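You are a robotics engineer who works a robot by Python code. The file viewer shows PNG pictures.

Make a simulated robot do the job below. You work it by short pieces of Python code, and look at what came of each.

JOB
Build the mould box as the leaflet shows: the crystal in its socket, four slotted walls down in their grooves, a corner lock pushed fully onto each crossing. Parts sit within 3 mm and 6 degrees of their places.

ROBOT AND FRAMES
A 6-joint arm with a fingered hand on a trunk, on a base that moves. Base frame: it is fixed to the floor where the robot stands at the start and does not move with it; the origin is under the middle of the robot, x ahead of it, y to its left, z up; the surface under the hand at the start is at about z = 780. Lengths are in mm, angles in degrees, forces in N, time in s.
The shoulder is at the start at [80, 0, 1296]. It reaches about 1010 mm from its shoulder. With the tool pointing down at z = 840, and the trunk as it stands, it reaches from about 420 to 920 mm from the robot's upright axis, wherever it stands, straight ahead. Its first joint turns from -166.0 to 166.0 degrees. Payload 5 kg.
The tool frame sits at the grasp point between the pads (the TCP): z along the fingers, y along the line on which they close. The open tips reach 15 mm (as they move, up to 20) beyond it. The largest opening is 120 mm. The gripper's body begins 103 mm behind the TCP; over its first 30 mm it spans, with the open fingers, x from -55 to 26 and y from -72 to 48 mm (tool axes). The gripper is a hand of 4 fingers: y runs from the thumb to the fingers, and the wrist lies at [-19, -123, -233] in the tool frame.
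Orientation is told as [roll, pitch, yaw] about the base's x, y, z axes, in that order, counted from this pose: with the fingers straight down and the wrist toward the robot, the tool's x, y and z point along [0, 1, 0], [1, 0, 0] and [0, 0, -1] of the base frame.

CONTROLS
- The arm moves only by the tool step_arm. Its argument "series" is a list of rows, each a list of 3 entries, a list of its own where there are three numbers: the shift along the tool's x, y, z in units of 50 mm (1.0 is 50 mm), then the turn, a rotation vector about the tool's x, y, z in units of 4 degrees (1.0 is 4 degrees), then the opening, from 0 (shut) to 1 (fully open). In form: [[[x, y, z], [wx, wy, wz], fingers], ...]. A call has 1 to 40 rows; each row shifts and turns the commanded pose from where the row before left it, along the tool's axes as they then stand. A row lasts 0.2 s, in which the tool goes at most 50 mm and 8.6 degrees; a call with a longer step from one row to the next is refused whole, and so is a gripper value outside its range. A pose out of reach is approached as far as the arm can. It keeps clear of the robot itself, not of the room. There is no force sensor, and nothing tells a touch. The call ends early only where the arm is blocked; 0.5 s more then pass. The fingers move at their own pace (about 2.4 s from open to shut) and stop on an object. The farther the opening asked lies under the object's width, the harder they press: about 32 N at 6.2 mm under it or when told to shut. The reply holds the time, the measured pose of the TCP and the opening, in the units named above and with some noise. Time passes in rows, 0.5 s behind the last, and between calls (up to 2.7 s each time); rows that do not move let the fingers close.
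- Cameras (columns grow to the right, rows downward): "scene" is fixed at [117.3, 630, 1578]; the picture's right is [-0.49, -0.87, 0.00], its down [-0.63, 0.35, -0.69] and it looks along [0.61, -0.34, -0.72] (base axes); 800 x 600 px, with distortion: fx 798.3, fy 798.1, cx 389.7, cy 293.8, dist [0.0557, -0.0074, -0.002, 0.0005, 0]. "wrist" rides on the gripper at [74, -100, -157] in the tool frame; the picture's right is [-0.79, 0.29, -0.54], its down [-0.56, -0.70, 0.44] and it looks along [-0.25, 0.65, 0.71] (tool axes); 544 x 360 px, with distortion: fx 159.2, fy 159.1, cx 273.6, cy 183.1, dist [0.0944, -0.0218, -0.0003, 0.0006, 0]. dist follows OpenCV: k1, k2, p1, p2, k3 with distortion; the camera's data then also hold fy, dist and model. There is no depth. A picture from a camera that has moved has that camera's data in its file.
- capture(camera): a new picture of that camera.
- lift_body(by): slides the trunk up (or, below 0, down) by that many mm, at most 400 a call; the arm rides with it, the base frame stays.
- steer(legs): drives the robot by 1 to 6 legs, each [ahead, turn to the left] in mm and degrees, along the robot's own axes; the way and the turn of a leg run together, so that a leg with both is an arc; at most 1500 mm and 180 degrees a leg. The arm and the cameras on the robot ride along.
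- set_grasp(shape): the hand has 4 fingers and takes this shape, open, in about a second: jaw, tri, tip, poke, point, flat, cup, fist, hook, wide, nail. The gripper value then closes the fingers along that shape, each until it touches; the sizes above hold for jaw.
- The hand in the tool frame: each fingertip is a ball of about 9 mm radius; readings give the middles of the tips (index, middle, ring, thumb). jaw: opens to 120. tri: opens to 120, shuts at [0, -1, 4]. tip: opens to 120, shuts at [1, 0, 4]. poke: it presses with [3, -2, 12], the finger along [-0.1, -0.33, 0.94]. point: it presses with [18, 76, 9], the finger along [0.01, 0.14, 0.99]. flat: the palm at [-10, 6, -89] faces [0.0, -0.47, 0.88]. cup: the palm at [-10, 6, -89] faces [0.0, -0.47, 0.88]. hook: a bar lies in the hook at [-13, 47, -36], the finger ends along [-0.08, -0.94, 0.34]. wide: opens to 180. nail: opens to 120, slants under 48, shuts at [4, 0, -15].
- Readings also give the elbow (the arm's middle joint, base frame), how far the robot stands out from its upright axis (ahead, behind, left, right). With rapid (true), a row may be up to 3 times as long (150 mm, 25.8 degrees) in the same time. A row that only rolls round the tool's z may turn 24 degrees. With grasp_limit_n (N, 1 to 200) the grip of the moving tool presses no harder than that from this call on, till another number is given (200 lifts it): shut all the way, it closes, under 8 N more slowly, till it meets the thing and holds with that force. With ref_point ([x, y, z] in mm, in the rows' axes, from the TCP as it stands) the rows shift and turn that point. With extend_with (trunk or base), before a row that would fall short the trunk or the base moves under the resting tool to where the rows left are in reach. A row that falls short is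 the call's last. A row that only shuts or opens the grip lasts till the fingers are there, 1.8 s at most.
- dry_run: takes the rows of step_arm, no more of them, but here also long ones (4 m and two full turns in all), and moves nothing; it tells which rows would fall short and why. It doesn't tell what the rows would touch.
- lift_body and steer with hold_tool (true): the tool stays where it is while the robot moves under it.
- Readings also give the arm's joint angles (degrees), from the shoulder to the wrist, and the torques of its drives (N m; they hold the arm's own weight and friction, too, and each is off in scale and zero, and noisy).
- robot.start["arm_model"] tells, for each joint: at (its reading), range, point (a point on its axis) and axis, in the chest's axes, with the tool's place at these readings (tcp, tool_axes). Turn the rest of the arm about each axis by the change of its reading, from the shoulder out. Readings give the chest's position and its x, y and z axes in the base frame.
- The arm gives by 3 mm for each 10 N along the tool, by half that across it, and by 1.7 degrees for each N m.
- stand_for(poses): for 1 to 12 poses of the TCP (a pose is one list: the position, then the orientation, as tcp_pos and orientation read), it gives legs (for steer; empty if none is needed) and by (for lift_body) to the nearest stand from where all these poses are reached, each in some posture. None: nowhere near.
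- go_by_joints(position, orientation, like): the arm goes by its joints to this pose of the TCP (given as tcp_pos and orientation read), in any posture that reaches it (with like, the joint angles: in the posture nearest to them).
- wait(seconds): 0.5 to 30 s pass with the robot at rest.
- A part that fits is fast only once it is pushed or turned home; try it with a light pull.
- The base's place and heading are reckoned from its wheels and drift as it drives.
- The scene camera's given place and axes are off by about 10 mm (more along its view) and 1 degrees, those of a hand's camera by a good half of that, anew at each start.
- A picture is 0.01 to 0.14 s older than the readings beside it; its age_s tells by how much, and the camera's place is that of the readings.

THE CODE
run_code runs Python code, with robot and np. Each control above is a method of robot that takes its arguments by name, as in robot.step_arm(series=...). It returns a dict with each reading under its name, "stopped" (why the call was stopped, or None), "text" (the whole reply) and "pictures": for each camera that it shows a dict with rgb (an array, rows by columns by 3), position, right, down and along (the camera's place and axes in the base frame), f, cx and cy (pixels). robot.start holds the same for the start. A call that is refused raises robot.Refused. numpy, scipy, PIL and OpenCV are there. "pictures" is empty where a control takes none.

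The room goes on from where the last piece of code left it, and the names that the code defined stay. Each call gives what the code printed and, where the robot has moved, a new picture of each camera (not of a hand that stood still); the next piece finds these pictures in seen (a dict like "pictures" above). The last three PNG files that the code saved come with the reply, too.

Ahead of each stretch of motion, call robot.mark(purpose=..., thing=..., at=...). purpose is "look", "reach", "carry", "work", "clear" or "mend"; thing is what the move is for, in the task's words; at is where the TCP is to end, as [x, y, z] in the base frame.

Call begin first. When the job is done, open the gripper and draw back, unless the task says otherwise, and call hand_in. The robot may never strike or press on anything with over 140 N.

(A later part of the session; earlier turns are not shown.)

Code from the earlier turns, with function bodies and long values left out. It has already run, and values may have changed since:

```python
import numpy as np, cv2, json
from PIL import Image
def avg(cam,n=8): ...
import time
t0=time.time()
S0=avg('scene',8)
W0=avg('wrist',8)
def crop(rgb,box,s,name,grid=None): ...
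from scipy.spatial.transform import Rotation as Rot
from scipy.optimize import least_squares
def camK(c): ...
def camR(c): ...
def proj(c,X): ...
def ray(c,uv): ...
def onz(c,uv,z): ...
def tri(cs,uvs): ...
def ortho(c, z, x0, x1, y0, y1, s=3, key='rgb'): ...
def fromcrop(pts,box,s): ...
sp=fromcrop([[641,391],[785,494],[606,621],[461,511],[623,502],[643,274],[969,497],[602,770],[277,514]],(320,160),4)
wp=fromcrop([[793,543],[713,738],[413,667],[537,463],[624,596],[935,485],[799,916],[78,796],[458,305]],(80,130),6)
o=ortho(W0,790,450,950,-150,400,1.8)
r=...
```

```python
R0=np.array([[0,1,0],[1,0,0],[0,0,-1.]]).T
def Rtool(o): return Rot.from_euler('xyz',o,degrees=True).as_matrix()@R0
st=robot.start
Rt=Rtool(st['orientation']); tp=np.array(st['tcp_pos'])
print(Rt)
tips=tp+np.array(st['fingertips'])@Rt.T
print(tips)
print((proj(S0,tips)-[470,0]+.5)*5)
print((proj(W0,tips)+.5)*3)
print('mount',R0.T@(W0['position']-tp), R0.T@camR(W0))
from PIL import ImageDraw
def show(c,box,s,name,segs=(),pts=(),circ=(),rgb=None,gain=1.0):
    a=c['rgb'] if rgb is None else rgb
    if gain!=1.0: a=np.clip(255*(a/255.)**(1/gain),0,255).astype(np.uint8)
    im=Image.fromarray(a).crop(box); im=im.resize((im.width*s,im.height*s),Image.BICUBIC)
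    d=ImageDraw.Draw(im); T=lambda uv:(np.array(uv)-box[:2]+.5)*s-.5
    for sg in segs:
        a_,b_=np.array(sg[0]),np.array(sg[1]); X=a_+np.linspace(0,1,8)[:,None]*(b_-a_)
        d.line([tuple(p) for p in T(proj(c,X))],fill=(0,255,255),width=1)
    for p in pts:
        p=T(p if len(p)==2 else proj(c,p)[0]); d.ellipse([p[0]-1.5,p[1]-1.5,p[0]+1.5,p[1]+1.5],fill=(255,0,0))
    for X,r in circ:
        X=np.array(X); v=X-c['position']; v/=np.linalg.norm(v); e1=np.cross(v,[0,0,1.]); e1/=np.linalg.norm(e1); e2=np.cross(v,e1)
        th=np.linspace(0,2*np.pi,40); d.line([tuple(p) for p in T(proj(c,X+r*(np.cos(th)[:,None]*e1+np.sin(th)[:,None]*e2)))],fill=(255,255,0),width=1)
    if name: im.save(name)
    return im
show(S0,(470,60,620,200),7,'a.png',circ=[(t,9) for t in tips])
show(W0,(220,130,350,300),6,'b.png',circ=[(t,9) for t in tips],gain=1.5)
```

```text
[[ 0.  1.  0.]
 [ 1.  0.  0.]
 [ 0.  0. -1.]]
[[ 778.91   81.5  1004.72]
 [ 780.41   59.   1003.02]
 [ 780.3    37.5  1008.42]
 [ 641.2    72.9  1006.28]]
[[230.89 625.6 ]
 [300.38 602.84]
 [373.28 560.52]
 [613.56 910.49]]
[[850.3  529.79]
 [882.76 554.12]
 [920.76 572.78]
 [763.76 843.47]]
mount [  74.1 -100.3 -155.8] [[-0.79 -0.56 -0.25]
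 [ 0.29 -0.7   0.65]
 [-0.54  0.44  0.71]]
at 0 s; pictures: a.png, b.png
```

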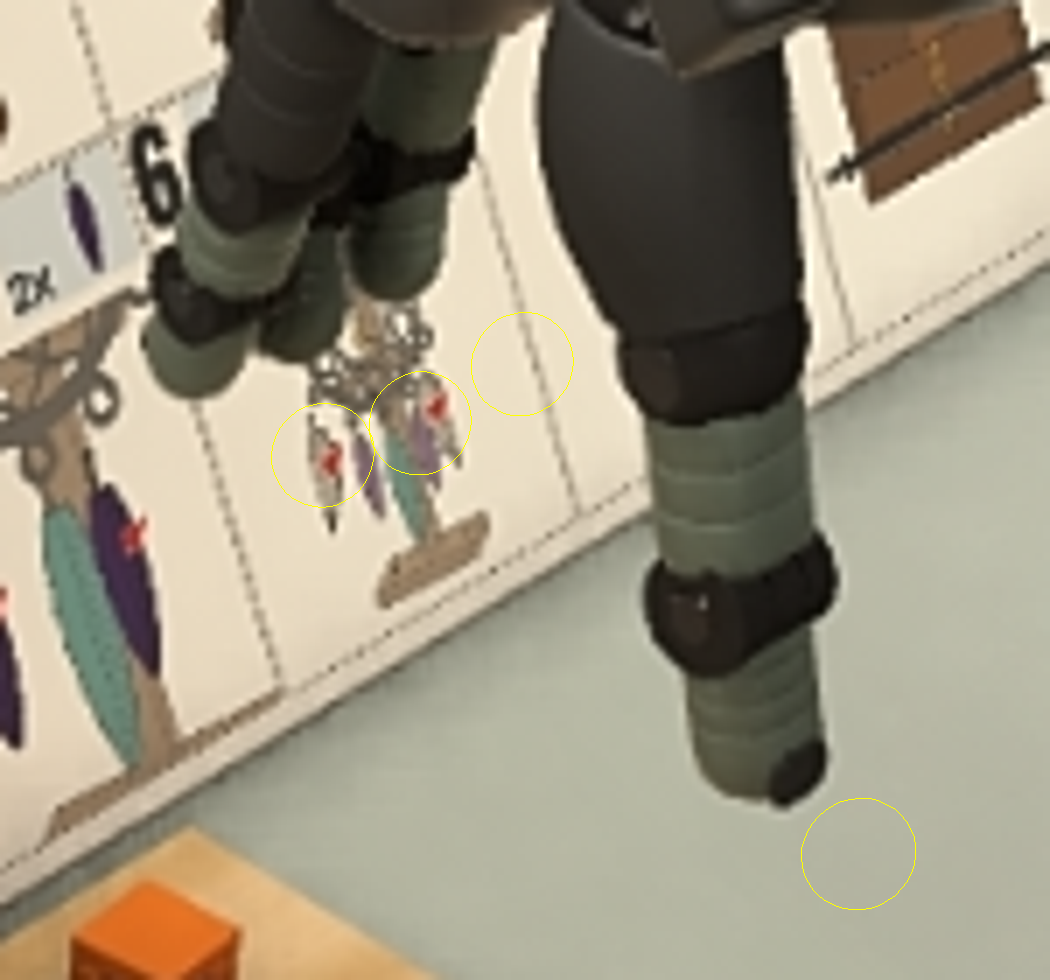

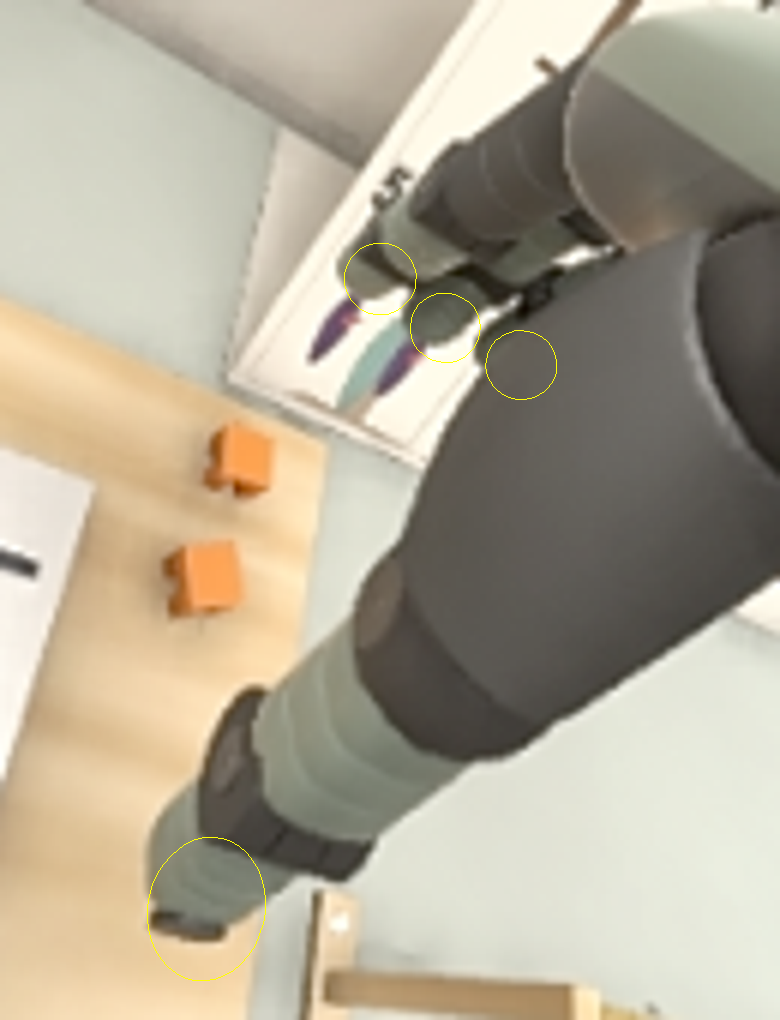

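```python
from scipy.ndimage import map_coordinates, gaussian_filter
import copy
def rv(v): return Rot.from_rotvec(np.radians(v)).as_matrix()
def Rz(a): 
    a=np.radians(a); return np.array([[np.cos(a),-np.sin(a),0],[np.sin(a),np.cos(a),0],[0,0,1.]])
def mkcam(c,pos,R):
    q=dict(c); q['position']=pos; q['right'],q['down'],q['along']=R[:,0],R[:,1],R[:,2]; return q
def corr(c,d):
    R=camR(c); return mkcam(c,c['position']+R@d[:3],R@rv(d[3:]))
PAR={'sc':np.zeros(6),'wc':np.zeros(6),
     'plate':np.array([712,155,790,10.]),
     'pdim':np.array([76,88,33,43,63,75.]),   # half x, half y, groove x offs (white), groove y offs (teal), half len teal, half len white
     'gw':np.array([3.5,3.5,15.,10.]),  # half widths white/teal groove, hex R, plate thickness
     'bz':np.array([780.])}
def Vcam(v,P):
    if v['kind']=='scene': return corr(v,P['sc'])
    c=corr(v,P['wc'])
    if v.get('id') in P: c=corr(c,P[v['id']])
    return c
S0['kind']='scene'; W0['kind']='wrist'; W0['id']='w0'
def PL(P,loc):
    p=P['plate']; return np.atleast_2d(np.array(loc,float))@Rz(p[3]).T+p[:3]
def solve(P,free,resf,verbose=True,loss='soft_l1',f_scale=1.0):
    sizes=[len(P[k]) for k in free]; x0=np.concatenate([P[k] for k in free])
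    def un(x):
        Q=dict(P); i=0
        for k,n in zip(free,sizes): Q[k]=x[i:i+n].copy(); i+=n
        return Q
    r=least_squares(lambda x:resf(un(x)),x0,loss=loss,f_scale=f_scale,x_scale='jac')
    Q=un(r.x)
    try: sd=un(np.sqrt(np.diag(np.linalg.pinv(r.jac.T@r.jac))))
    except: sd=None
    if verbose:
        for k in free: print(k,Q[k],'+-',sd[k])
        print('rms',np.sqrt(np.mean(r.fun**2)),len(r.fun))
    return Q
tips_s=fromcrop([[195,348],[300,314],[398,252],[752,745]],(470,60),7)
tips_w=fromcrop([[372,265],[437,312],[205,870]],(220,130),6)
bs=np.r_[fromcrop([[712,72]],(320,160),4),[[664,283]]]; bw=np.r_[fromcrop([[1167,446]],(80,130),6),fromcrop([[765,1041]],(0,0),3)]
PAR['bc']=np.array([880,-10,600,-70.])
def res(P):
    a,b,g1,g2,_,_=P['pdim']
    X=PL(P,[[g1,-g2,0],[-g1,-g2,0],[-g1,g2,0],[g1,g2,0],[0,0,0],[a,-b,0],[-a,-b,0],[-a,b,0],[a,b,0]])
    cs,cw=Vcam(S0,P),Vcam(W0,P)
    B=np.c_[P['bc'].reshape(2,2),[780,780]]
    return np.concatenate([(proj(cs,X)-sp).ravel()/.4,(proj(cw,X)-wp).ravel()/.4,(proj(cs,tips)-tips_s).ravel()/1.,(proj(cw,tips[[0,1,3]])-tips_w).ravel()/2.,
       (proj(cs,B)-bs).ravel()/.7,(proj(cw,B)-bw).ravel()/.7,
       P['sc']/[10,10,15,1,1,1],P['wc']/[5,5,7,.6,.6,.6],[(P['plate'][2]-790)/2],(P['pdim'][4:]-[63,75])])
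PAR=solve(PAR,['sc','wc','plate','pdim','bc'],res)
print(res(PAR))
```

```text
sc [ 2.23  0.86 13.76 -0.65  0.91  1.49] +- [7.03 4.95 8.55 0.27 0.38 0.39]
wc [ 0.26  3.69 -3.66 -0.04  0.56 -0.31] +- [2.36 2.27 2.98 0.37 0.46 0.45]
plate [704.44 149.02 795.67  10.87] +- [2.33 2.41 2.99 0.42]
pdim [75.3  87.7  33.39 42.73 63.   75.  ] +- [0.73 0.87 0.4  0.5  1.   1.  ]
bc [890.05 -24.21 588.92 -82.93] +- [2.53 2.48 2.85 3.14]
rms 0.7316134755779955 73
[-0.59  0.6  -0.38  0.51 -0.31  0.78  0.6   0.37  0.21  0.76 -0.09 -0.6   0.25 -0.18 -0.61 -0.32  0.7  -2.8   0.04  0.23  0.5  -0.6  -1.3   0.09  0.64 -0.59
  1.07  0.48  0.53 -0.19 -0.06 -0.37  0.07  0.58 -0.55  0.15  0.83  0.12 -0.24  0.06  0.28 -0.01 -0.07 -0.72 -0.23 -0.01 -0.35  0.13 -0.76 -0.29 -0.15  0.15
  0.14 -1.61  0.37  0.14 -1.33  0.2   0.22  0.09  0.92 -0.65  0.91  1.49  0.05  0.74 -0.52 -0.07  0.93 -0.52  2.83  0.    0.  ]
at 0 s; pictures: none, as the robot has not moved
```

```python
# ---------- models: lists of polygons (faces, ccw from outside) and edges
def boxf(x0,x1,y0,y1,z0,z1):
    V=np.array([[x0,y0,z0],[x1,y0,z0],[x1,y1,z0],[x0,y1,z0],[x0,y0,z1],[x1,y0,z1],[x1,y1,z1],[x0,y1,z1]],float)
    F=[[3,2,1,0],[4,5,6,7],[0,1,5,4],[1,2,6,5],[2,3,7,6],[3,0,4,7]]
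    return [V[f] for f in F]
def tris(faces):
    T=[]
    for f in faces:
        for i in range(1,len(f)-1): T.append([f[0],f[i],f[i+1]])
    return np.array(T)
def loop(V): return [(V[i],V[(i+1)%len(V)]) for i in range(len(V))]
def wall_model(d,up):
    # local: x thickness, y length, z up from bottom. d=(halfL,H,halfT,slot offs,half slot,slot depth)
    L,H,T,g,s,dp=d
    if up: prof=[(-L,0),(L,0),(L,H),(g+s,H),(g+s,H-dp),(g-s,H-dp),(g-s,H),(-g+s,H),(-g+s,H-dp),(-g-s,H-dp),(-g-s,H),(-L,H)]
    else: prof=[(-L,H),(L,H),(L,0),(g+s,0),(g+s,dp),(g-s,dp),(g-s,0),(-g+s,0),(-g+s,dp),(-g-s,dp),(-g-s,0),(-L,0)]
    A=np.array([(-T,y,z) for y,z in prof],float); B=A+[2*T,0,0]
    E=loop(A)+loop(B)+[(a,b) for a,b in zip(A,B)]
    z0,z1=((0,H-dp),(H-dp,H)) if up else ((dp,H),(0,dp))
    F=boxf(-T,T,-L,L,*z0)+boxf(-T,T,-L,-g-s,*z1)+boxf(-T,T,-g+s,g-s,*z1)+boxf(-T,T,g+s,L,*z1)
    return np.array(E),tris(F)
def lock_model(d):
    a,H,s,hl=d  # half size, height, half slot, leg height
    top=np.array([[-a,-a,H],[a,-a,H],[a,a,H],[-a,a,H]],float)
    E=loop(top); F=boxf(-a,a,-a,a,hl,H)
    for sx in(-1,1):
        for sy in(-1,1):
            c=np.array([sx*a,sy*a,0.]); E+=[(c,c+[0,0,H]),(c,np.array([sx*s,sy*a,0.])),(c,np.array([sx*a,sy*s,0.])),
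               (np.array([sx*s,sy*a,0.]),np.array([sx*s,sy*a,hl])),(np.array([sx*a,sy*s,0.]),np.array([sx*a,sy*s,hl]))]
            F+=boxf(*sorted([sx*s,sx*a]),*sorted([sy*s,sy*a]),0,hl)
    return np.array(E),tris(F)
def crystal_model(d):
    r,h,H=d; th=np.radians(np.arange(6)*60+30)
    A=np.c_[r*np.cos(th),r*np.sin(th),np.zeros(6)]; B=A+[0,0,h]; ap=np.array([0,0,H])
    E=loop(A)+loop(B)+[(a,b) for a,b in zip(A,B)]+[(b,ap) for b in B]
    F=[A[::-1]]+[np.array([A[i],A[(i+1)%6],B[(i+1)%6],B[i]]) for i in range(6)]+[np.array([B[i],B[(i+1)%6],ap]) for i in range(6)]
    return np.array(E),tris(F)
def plate_model(P):
    a,b,g1,g2,Lt,Lw=P['pdim']; w1,w2,hr,th=P['gw']; E=[]
    E+=loop(np.array([[a,b,0],[-a,b,0],[-a,-b,0],[a,-b,0]],float))
    for s in(-1,1):
        for e in(-1,1):
            x=s*g1+e*w1
            for y0,y1 in[(-Lw,-g2-w2),(-g2+w2,g2-w2),(g2+w2,Lw)]: E.append(([x,y0,0],[x,y1,0]))
            y=s*g2+e*w2
            for x0,x1 in[(-Lt,-g1-w1),(-g1+w1,g1-w1),(g1+w1,Lt)]: E.append(([x0,y,0],[x1,y,0]))
            E.append(([s*g1-w1,e*Lw,0],[s*g1+w1,e*Lw,0])); E.append(([e*Lt,s*g2-w2,0],[e*Lt,s*g2+w2,0]))
    t=np.radians(np.arange(6)*60+30); E+=loop(np.c_[hr*np.cos(t),hr*np.sin(t),np.zeros(6)])
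    E+=loop(np.array([[a,b,-th],[-a,b,-th],[-a,-b,-th],[a,-b,-th]],float))
    return np.array(E,float),tris(boxf(-a,a,-b,b,-th,-.01))
def place(M,R,t): return M[0]@R.T+t, M[1]@R.T+t
def occluded(o,X,T):
    if len(T)==0: return np.zeros(len(X),bool)
    D=X-o; e1=T[:,1]-T[:,0]; e2=T[:,2]-T[:,0]; s=o-T[:,0]; q=np.cross(s,e1)
    n=np.cross(e2,e1); a=D@n.T
    a=np.where(abs(a)<1e-9,1e-9,a)
    u=(D@np.cross(e2,s).T)/a; v=(D@q.T)/a; t=(e2*q).sum(1)[None]/a
    Ln=np.linalg.norm(D,axis=1)[:,None]
    return ((u>=0)&(v>=0)&(u+v<=1)&(t>0)&((1-t)*Ln>0.6)).any(1)
def measure(v,c,E,T,rng=2.0,step=1.5,marg=1.5,minc=14,mask=None,skip=()):
    img=v['rgbf']; out=[]
    I=[];Ts=[]
    for i,(a,b) in enumerate(E):
        if i in skip: continue
        if min(((np.array([a,b])-c['position'])@c['along']))<20: continue
        pa,pb=proj(c,[a,b]); L=np.linalg.norm(pb-pa)
        if L<2*marg+.5 or L>1500: continue
        n=max(1,int((L-2*marg)/step)+1); ts=np.linspace(marg/L,1-marg/L,n) if n>1 else [.5]
        I+= [i]*n; Ts+=list(ts)
    if not I: return np.zeros((0,7))
    I=np.array(I);Ts=np.array(Ts); X=E[I,0]+Ts[:,None]*(E[I,1]-E[I,0])
    uv=proj(c,X); d=E[I,1]-E[I,0]; d/=np.linalg.norm(d,axis=1,keepdims=True)
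    tg=proj(c,X+.2*d)-uv; tg/=np.linalg.norm(tg,axis=1,keepdims=True); nr=np.c_[-tg[:,1],tg[:,0]]
    Y=(X-c['position'])@camR(c)
    ok=~occluded(c['position'],X,T)&(uv[:,0]>4)&(uv[:,1]>4)&(uv[:,0]<img.shape[1]-5)&(uv[:,1]<img.shape[0]-5)&(np.hypot(Y[:,0],Y[:,1])/Y[:,2]<1.9)
    if mask is not None:
        ok&=~mask[np.clip(uv[:,1].round().astype(int),0,img.shape[0]-1),np.clip(uv[:,0].round().astype(int),0,img.shape[1]-1)]
    I,Ts,uv,tg,nr=I[ok],Ts[ok],uv[ok],tg[ok],nr[ok]
    if len(I)==0: return np.zeros((0,7))
    ss=np.arange(-rng-1.5,rng+1.51,.125)
    G=uv[:,None,None]+ss[None,:,None,None]*nr[:,None,None]+np.array([-.6,0,.6])[None,None,:,None]*tg[:,None,None]
    pr=np.stack([map_coordinates(img[...,k],[G[...,1],G[...,0]],order=3,mode='nearest').mean(2) for k in range(3)],-1)
    g=np.linalg.norm(pr[:,8:]-pr[:,:-8],axis=2); sg=ss[4:-4]
    for j in range(len(I)):
        gj=g[j]; pk=[k for k in range(1,len(gj)-1) if gj[k]>=gj[k-1] and gj[k]>gj[k+1] and abs(sg[k])<=rng and gj[k]>minc]
        if not pk: continue
        k=max(pk,key=lambda k:gj[k]*np.exp(-.5*(sg[k]/(rng*.7))**2))
        de=.5*(gj[k-1]-gj[k+1])/(gj[k-1]-2*gj[k]+gj[k+1]); s=sg[k]+de*.125
        out.append([I[j],Ts[j],*(uv[j]+s*nr[j]),*nr[j],gj[k]])
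    return np.array(out).reshape(-1,7)
def eres(c,E,m):
    if len(m)==0: return np.zeros(0)
    I=m[:,0].astype(int); X=E[I,0]+m[:,1:2]*(E[I,1]-E[I,0])
    return ((proj(c,X)-m[:,2:4])*m[:,4:6]).sum(1)
def vis(c,E,T):
    out=[]
    for a,b in E:
        t=np.linspace(0,1,13); X=a+t[:,None]*(b-a); o=occluded(c['position'],(X[1:]+X[:-1])/2,T)
        out+=[(X[i],X[i+1]) for i in range(12) if not o[i]]
    return out
cs=Vcam(S0,PAR)
bx=(80,310)
for nm,pts in {'W1':[[293,521],[725,240]],'T1':[[455,646],[822,395]],'W2':[[547,833],[995,508]],'T2':[[733,981],[1109,684]]}.items():
    X=onz(cs,fromcrop(pts,bx,4),782); print(nm,X.ravel(),X.mean(0),np.linalg.norm(X[1]-X[0]),np.degrees(np.arctan2(*(X[1]-X[0])[[0,1]]*[1,-1])))
for z in (820,830,840):
  for nm,pts in {'W1':[[246,403],[703,117]],'T1':[[415,525],[801,268]],'W2':[[510,718],[981,385]],'T2':[[705,866],[1099,564]]}.items():
    X=onz(cs,fromcrop(pts,bx,4),z); print(z,nm,X.mean(0),np.linalg.norm(X[1]-X[0]))
for pts,b_,s in [([[133,482],[211,500],[162,580],[82,556]],bx,4),([[640,297],[693,313],[598,357]],bx,4),([[340,172],[550,283],[380,410],[165,297]],(470,175),16),([[712,500],[980,570],[900,745],[622,678]],(470,175),16)]:
    X=onz(cs,fromcrop(pts,b_,s),802); print(X.mean(0),[np.linalg.norm(d).round(1) for d in np.diff(X,axis=0)],np.degrees(np.arctan2(*np.diff(X,axis=0)[:,[1,0]].T))%90)
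print(onz(cs,fromcrop([[265,745],[447,840],[630,745]],(330,280),18),782))
```

```text
W1 [704.51 600.12 782.   733.57 451.69 782.  ] [719.04 525.91 782.  ] 151.25073261832114 11.076891513654676
T1 [641.75 575.42 782.   665.34 451.28 782.  ] [653.55 513.35 782.  ] 126.35571921549935 10.75600092367051
W2 [575.56 575.12 782.   603.69 425.68 782.  ] [589.62 500.4  782.  ] 152.07421654809534 10.6606032696023
T2 [512.09 549.98 782.   536.8  425.34 782.  ] [524.45 487.66 782.  ] 127.06304308075326 11.211752236349069
820 W1 [735.91 522.69 820.  ] 156.36609741004708
820 T1 [670.5  509.32 820.  ] 130.49520932422527
820 W2 [604.   496.41 820.  ] 156.6565282051509
820 T2 [537.38 483.21 820.  ] 130.0713092795205
830 W1 [727.73 524.04 830.  ] 154.2742322417791
830 T1 [663.18 510.85 830.  ] 128.74944481687598
830 W2 [597.58 498.11 830.  ] 154.56077765460284
830 T2 [531.85 485.09 830.  ] 128.33121570566013
840 W1 [719.54 525.39 840.  ] 152.18236707351093
840 T1 [655.87 512.38 840.  ] 127.00368030952659
840 W2 [591.16 499.81 840.  ] 152.46502710405477
840 T2 [526.32 486.97 840.  ] 126.59112213179978
[708.28 636.17 802.  ] [np.float64(24.1), np.float64(26.9), np.float64(25.1)] [44.19 42.78 40.77]
[702.41 489.34 802.  ] [np.float64(17.5), np.float64(30.3)] [39.13  0.47]
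[844.37  21.74 802.  ] [np.float64(24.5), np.float64(25.0), np.float64(24.8)] [16.87 15.23 17.62]
[785.25  15.03 802.  ] [np.float64(25.3), np.float64(25.8), np.float64(25.7)] [35.83 36.39 37.83]
[[750.75 324.61 782.  ]
 [735.89 317.73 782.  ]
 [736.99 301.87 782.  ]]
at 0 s; pictures: none, as the robot has not moved
```

```python
PAR.update({'W1':np.array([722,526.5,10.9]),'T1':np.array([656.5,514,10.9]),'W2':np.array([592.6,501,10.9]),'T2':np.array([527.4,488.2,10.9]),
 'wd':np.array([75.5,57,3,43,3.6,28.]),'td':np.array([63.2,57,3,33.3,3.6,28.]),
 'LA':np.array([844.4,21.7,16.5]),'LB':np.array([785.3,15,36.7]),'LC':np.array([708.3,636.2,43.]),'LD':np.array([697,489,42.]),
 'ld':np.array([12.5,20,3.6,13.]),'CR':np.array([749.5,310,0.]),'cd':np.array([16,33,45.]),'bz':np.array([782.])})
def local_model(P,k):
    if k[0]=='W': return wall_model(P['wd'],True)
    if k[0]=='T': return wall_model(P['td'],False)
    if k[0]=='L': return lock_model(P['ld'])
    if k=='CR': return crystal_model(P['cd'])
def obj(P,k):
    if k=='plate': return place(plate_model(P),Rz(P['plate'][3]),P['plate'][:3])
    p=P[k]; return place(local_model(P,k),Rz(p[2]),np.array([p[0],p[1],P['bz'][0]]))
ALL=['plate','W1','T1','W2','T2','LA','LB','LC','LD','CR']
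def holder(P,k):
    p=P[k]; return np.concatenate([tris(boxf(-11,-3,-31,31,0,9)),tris(boxf(3,11,-31,31,0,9))])@Rz(p[2]).T+[p[0],p[1],P['bz'][0]]
def allT(P,keys): return np.concatenate([obj(P,k)[1] for k in keys]+[holder(P,k) for k in['W1','T1','W2','T2']])
def overlay(v,P,keys,box,s,name,ms=None,**kw):
    c=Vcam(v,P); T=allT(P,keys); sg=[]
    for k in keys: sg+=vis(c,obj(P,k)[0],T)
    pts=[] if ms is None else [p for m in ms for p in m[:,2:4]]
    return show(c,box,s,name,segs=sg,pts=pts,**kw)
overlay(S0,PAR,ALL,(90,320,370,570),5,'a.png')
overlay(S0,PAR,ALL,(330,175,580,365),6,'b.png')
overlay(W0,PAR,ALL,(80,140,280,295),7,'c.png');
```

```text
at 0 s; pictures: a.png, b.png, c.png
```

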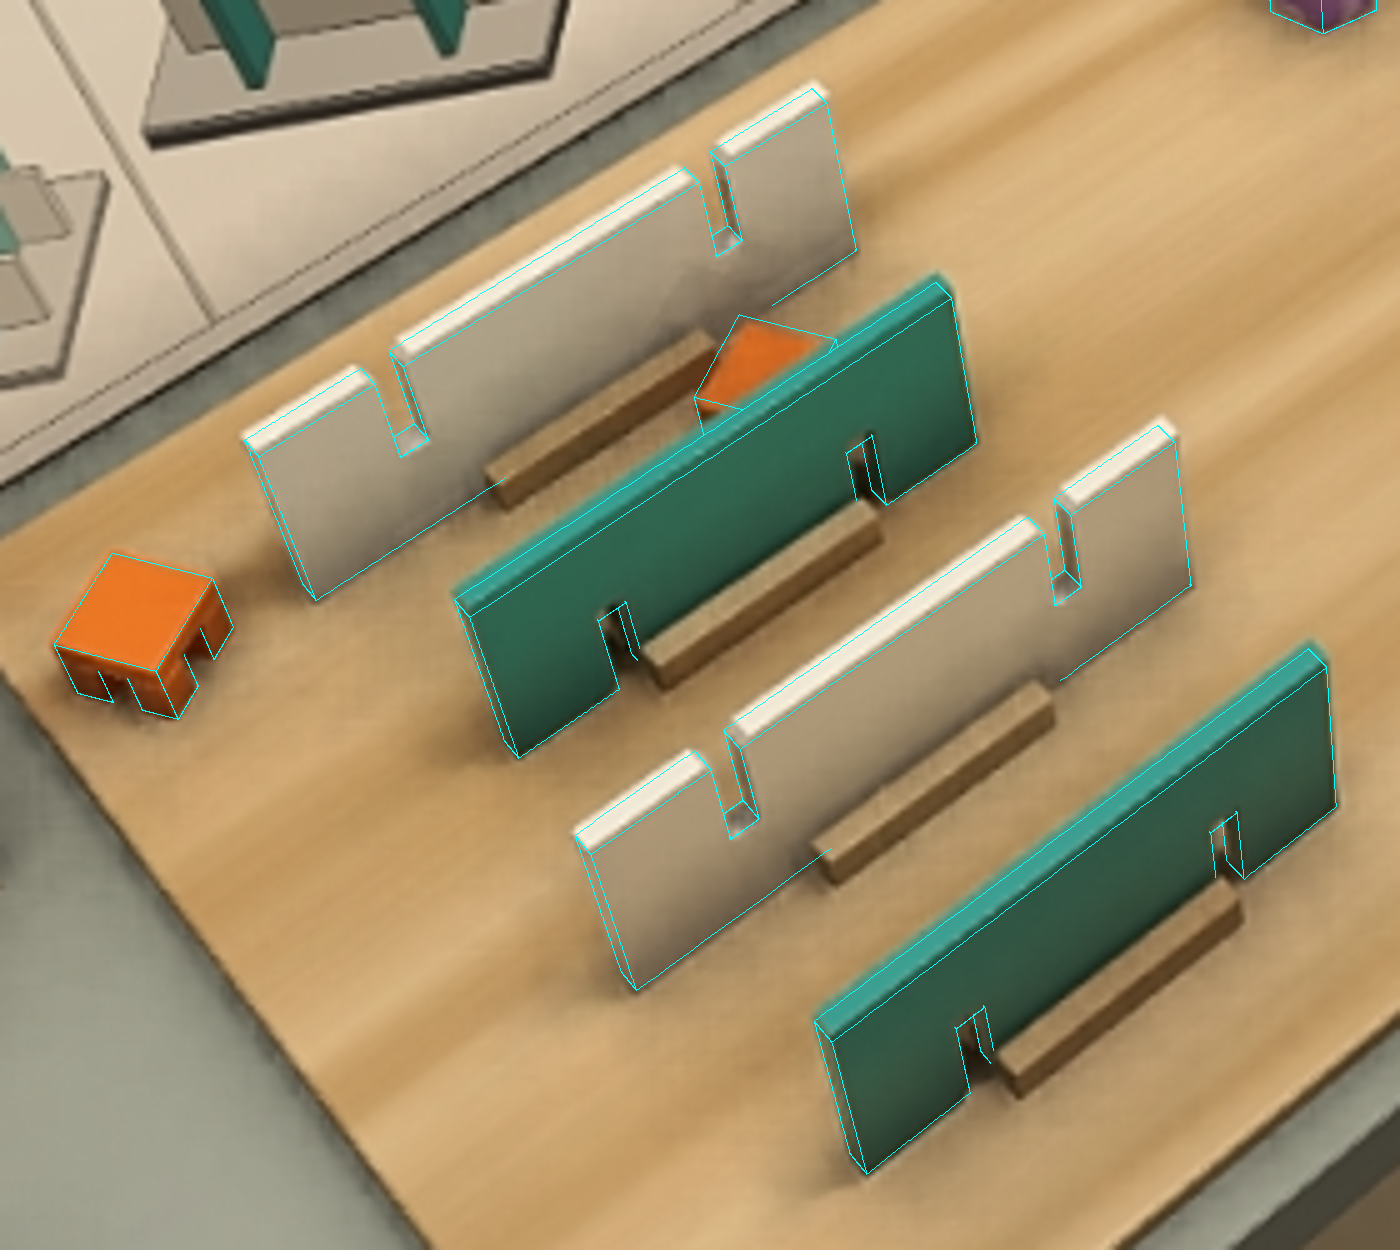

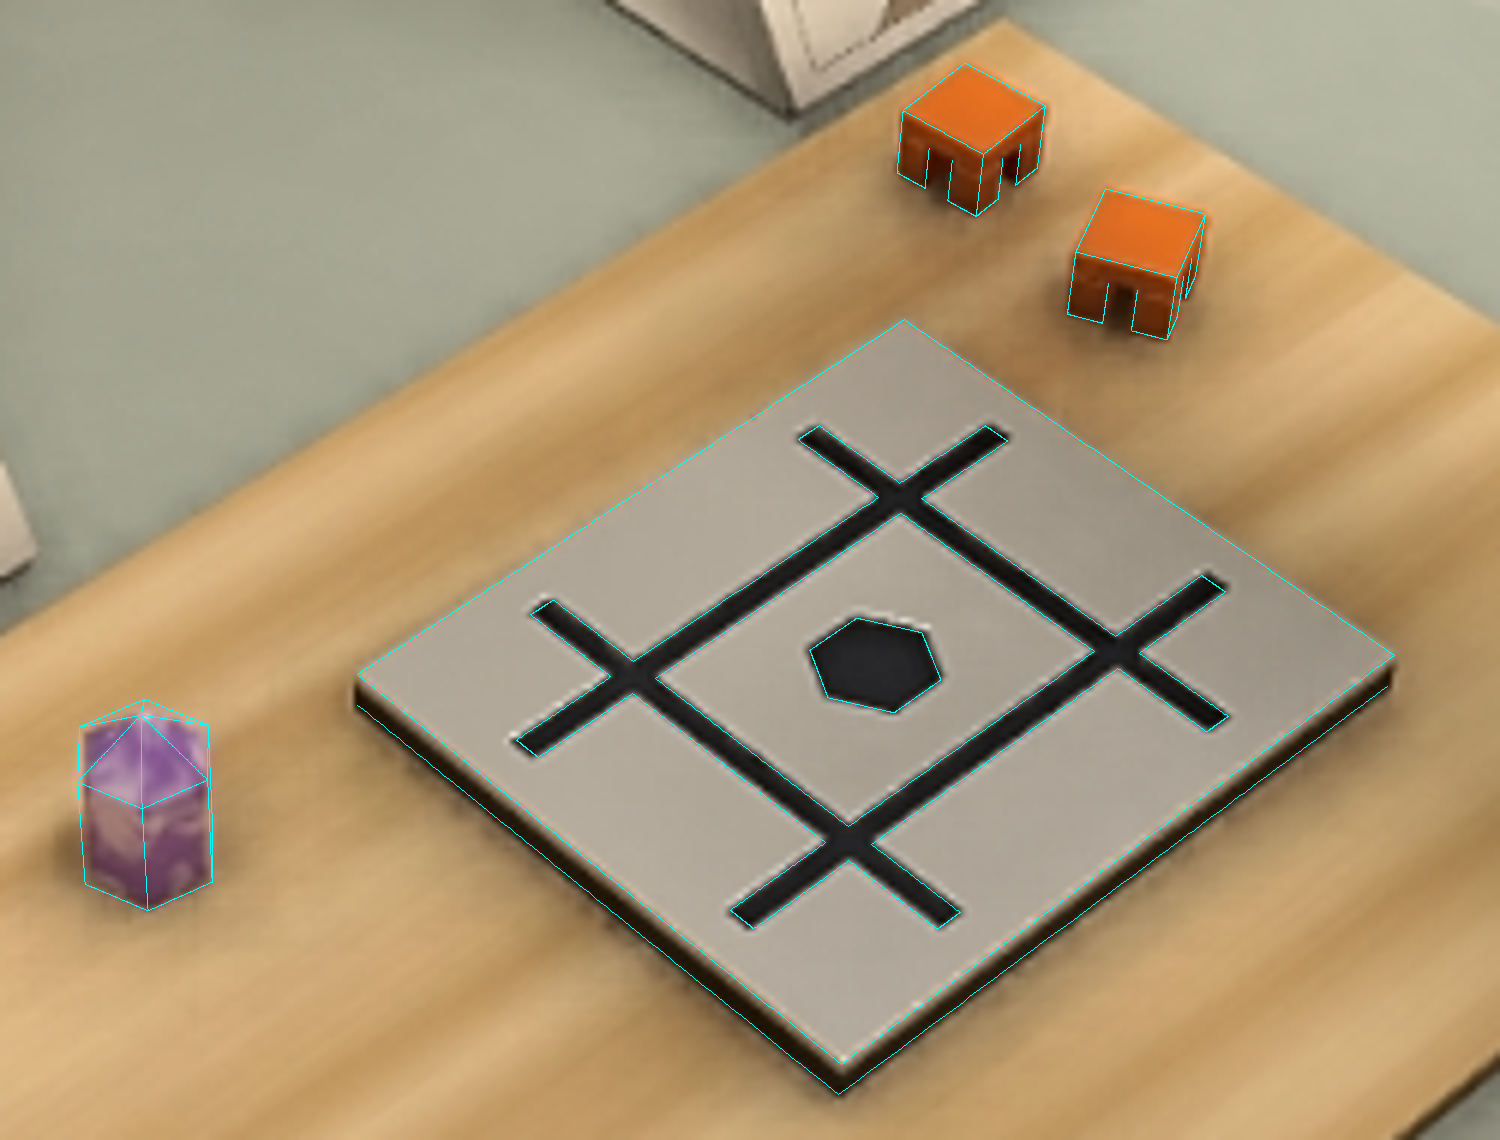

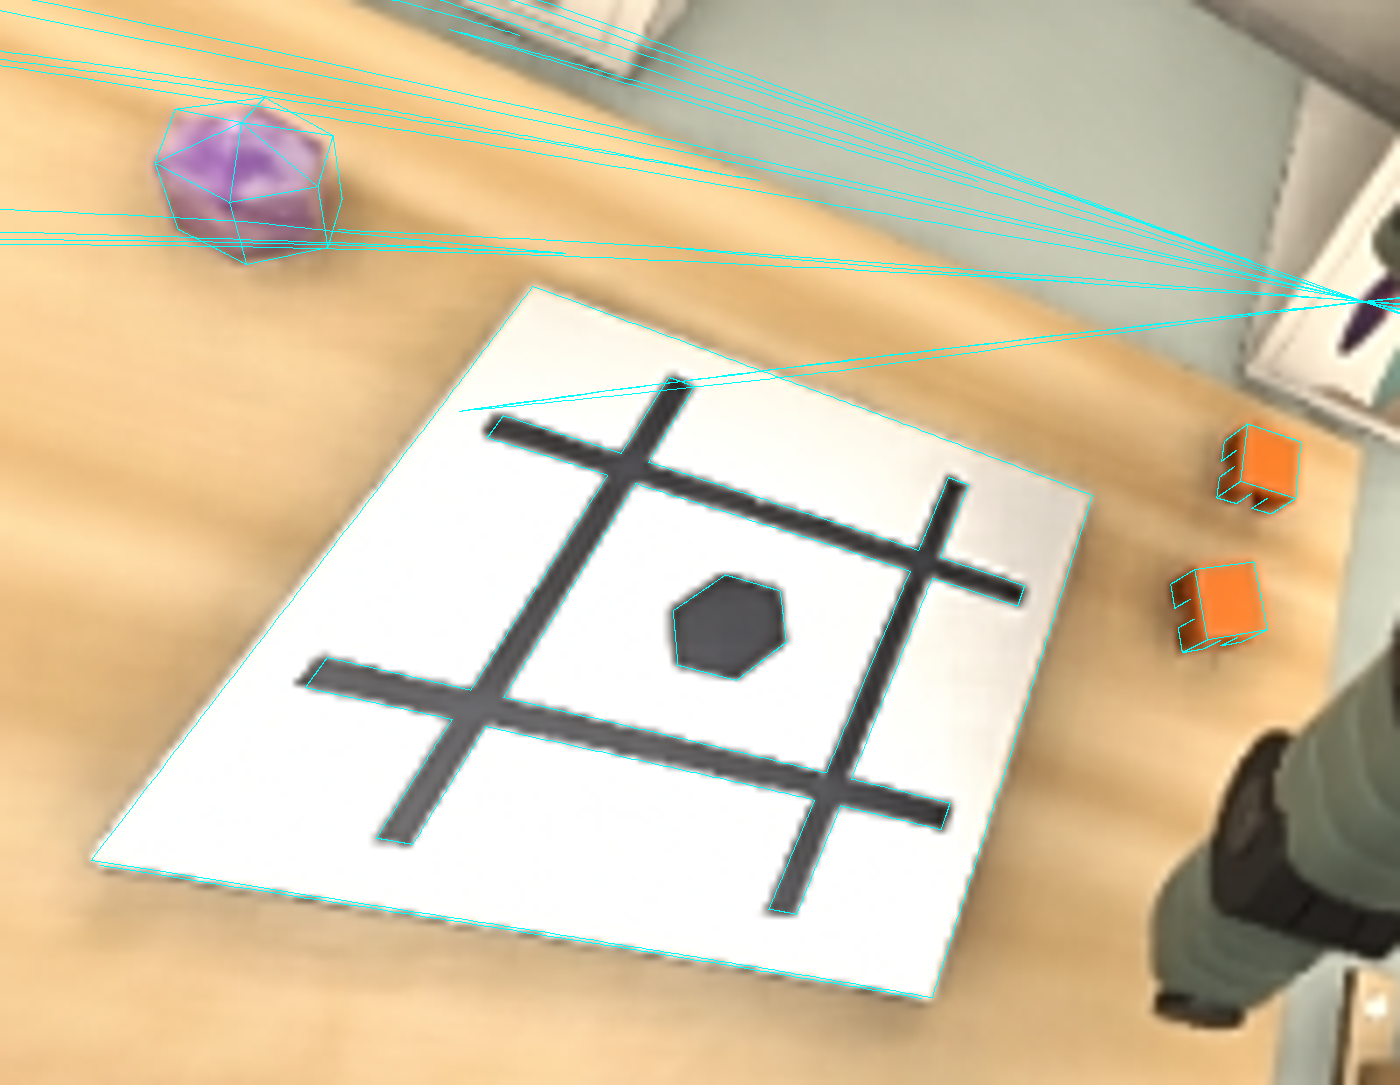

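```python
def infov(c,X):
    Y=(np.atleast_2d(X)-c['position'])@camR(c); return (Y[:,2]>10)&(np.hypot(Y[:,0],Y[:,1])<2.0*Y[:,2])
def vis(c,E,T):
    out=[]
    for a,b in E:
        t=np.linspace(0,1,13); X=a+t[:,None]*(b-a); Xm=(X[1:]+X[:-1])/2; o=occluded(c['position'],Xm,T)|~infov(c,Xm)
        out+=[(X[i],X[i+1]) for i in range(12) if not o[i]]
    return out
def meas_view(v,P,rng=2.0):
    c=Vcam(v,P); T=allT(P,v.get('occ',v['keys'])); 
    if 'handT' in v: T=np.concatenate([T,v['handT']])
    v['m']={k:measure(v,c,obj(P,k)[0],T,rng=rng,mask=v.get('mask')) for k in v['keys']}
PRI={'sc':(np.zeros(6),[10,10,15,1,1,1]),'wc':(np.zeros(6),[5,5,7,.6,.6,.6]),'bz':([780.],[3.]),
     'wd':([75.5,57,3,43,3.6,28.],[3,5,1,2,1,3]),'td':([63.2,57,3,33.3,3.6,28.],[3,5,1,2,1,3]),'ld':([12.5,20,3.6,13.],[1,3,1,1]),'cd':([15,33,45.],[2,4,3])}
EXTRA=[]
def BA(P,views,free,iters=2,rngs=(2.0,1.5),sig=.35,verbose=True):
    for it in range(iters):
        for v in views: meas_view(v,P,rngs[min(it,len(rngs)-1)])
        def res(Q):
            out=[]; cache={}
            for v in views:
                c=Vcam(v,Q)
                for k,m in v['m'].items():
                    if k not in cache: cache[k]=obj(Q,k)[0]
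                    out.append(eres(c,cache[k],m)/(sig*v.get('sig',1)*(1 if k=='plate' else 1.5)))
                if v.get('id') in Q: out.append(Q[v['id']]/[.3,.3,.3,.07,.07,.07]*2)
            for k,(m,s) in PRI.items():
                if k in free: out.append((Q[k]-m)/s)
            out.append([(Q['plate'][2]-Q['gw'][3]-Q['bz'][0])/.1])
            for f in EXTRA: out.append(f(Q))
            return np.concatenate(out)
        P=solve(P,free,res,verbose=verbose and it==iters-1)
    if verbose:
        for v in views:
            c=Vcam(v,P); print(v.get('id','scene'),{k:(len(m),round(float(np.sqrt(np.mean(eres(c,obj(P,k)[0],m)**2))),2)) for k,m in v['m'].items() if len(m)})
    return P
S0['keys']=ALL; W0['keys']=['plate','LA','LB','CR']
EXTRA=[lambda Q:(proj(Vcam(S0,Q),tips)-tips_s).ravel()/1.5, lambda Q:(proj(Vcam(W0,Q),tips[[0,1,3]])-tips_w).ravel()/3.]
PAR['plate'][2]=793
PAR['LD']=np.array([696,490,42.])
FREE=['sc','wc','plate','pdim','gw','bz','W1','T1','W2','T2','wd','td','LA','LB','LC','LD','ld','CR','cd']
t0=time.time();PAR=BA(PAR,[S0,W0],FREE,iters=3,rngs=(2.5,2,1.5));print(time.time()-t0)
overlay(S0,PAR,ALL,(90,320,370,570),5,'a.png')
overlay(S0,PAR,ALL,(330,175,580,365),6,'b.png')
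overlay(W0,PAR,ALL,(80,140,280,295),7,'c.png');
```

```text
sc [ 0.3  10.42 13.08 -0.15  0.99  1.47] +- [6.47 2.6  9.63 0.06 0.29 0.31]
wc [ 4.29  2.3  -5.04 -0.12  0.2  -0.43] +- [1.96 1.67 4.08 0.26 0.23 0.32]
plate [704.92 149.04 795.15  10.99] +- [2.83 2.64 4.14 0.42]
pdim [76.34 88.73 33.58 42.83 64.24 77.03] +- [0.82 0.96 0.36 0.46 0.72 0.85]
gw [ 3.47  3.52 15.87 10.76] +- [0.05 0.05 0.2  0.17]
bz [783.6] +- [4.24]
W1 [718.28 527.78  11.16] +- [4.33 4.87 0.43]
T1 [653.74 515.22  11.12] +- [4.14 4.82 0.43]
W2 [589.   502.59  11.12] +- [4.06 4.83 0.43]
T2 [524.42 489.9   11.13] +- [4.11 4.88 0.43]
wd [75.84 60.38  3.05 42.59  3.51 30.4 ] +- [0.82 0.67 0.05 0.46 0.08 0.45]
td [63.32 60.12  2.98 33.36  3.62 30.49] +- [0.68 0.68 0.05 0.37 0.09 0.54]
LA [844.25  22.09  16.13] +- [3.56 3.07 1.01]
LB [784.75  15.44  35.01] +- [3.2  3.02 0.9 ]
LC [705.56 637.19  41.83] +- [4.94 5.9  0.65]
LD [691.85 490.41  40.35] +- [4.07 4.56 1.55]
ld [12.9  19.89  3.77 13.  ] +- [0.15 0.33 0.21 1.  ]
CR [747.78 311.45   0.63] +- [3.39 3.15 0.87]
cd [15.06 31.01 47.46] +- [0.19 0.54 0.82]
rms 0.6858706682528659 3369
scene {'plate': (870, 0.32), 'W1': (327, 0.29), 'T1': (295, 0.35), 'W2': (324, 0.24), 'T2': (298, 0.21), 'LA': (65, 0.22), 'LB': (68, 0.43), 'LC': (99, 0.23), 'LD': (26, 0.24), 'CR': (104, 0.46)}
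w0 {'plate': (712, 0.18), 'LA': (18, 0.27), 'LB': (25, 0.37), 'CR': (91, 0.46)}
27.42298674583435
at 0 s; pictures: a.png, b.png, c.png
```

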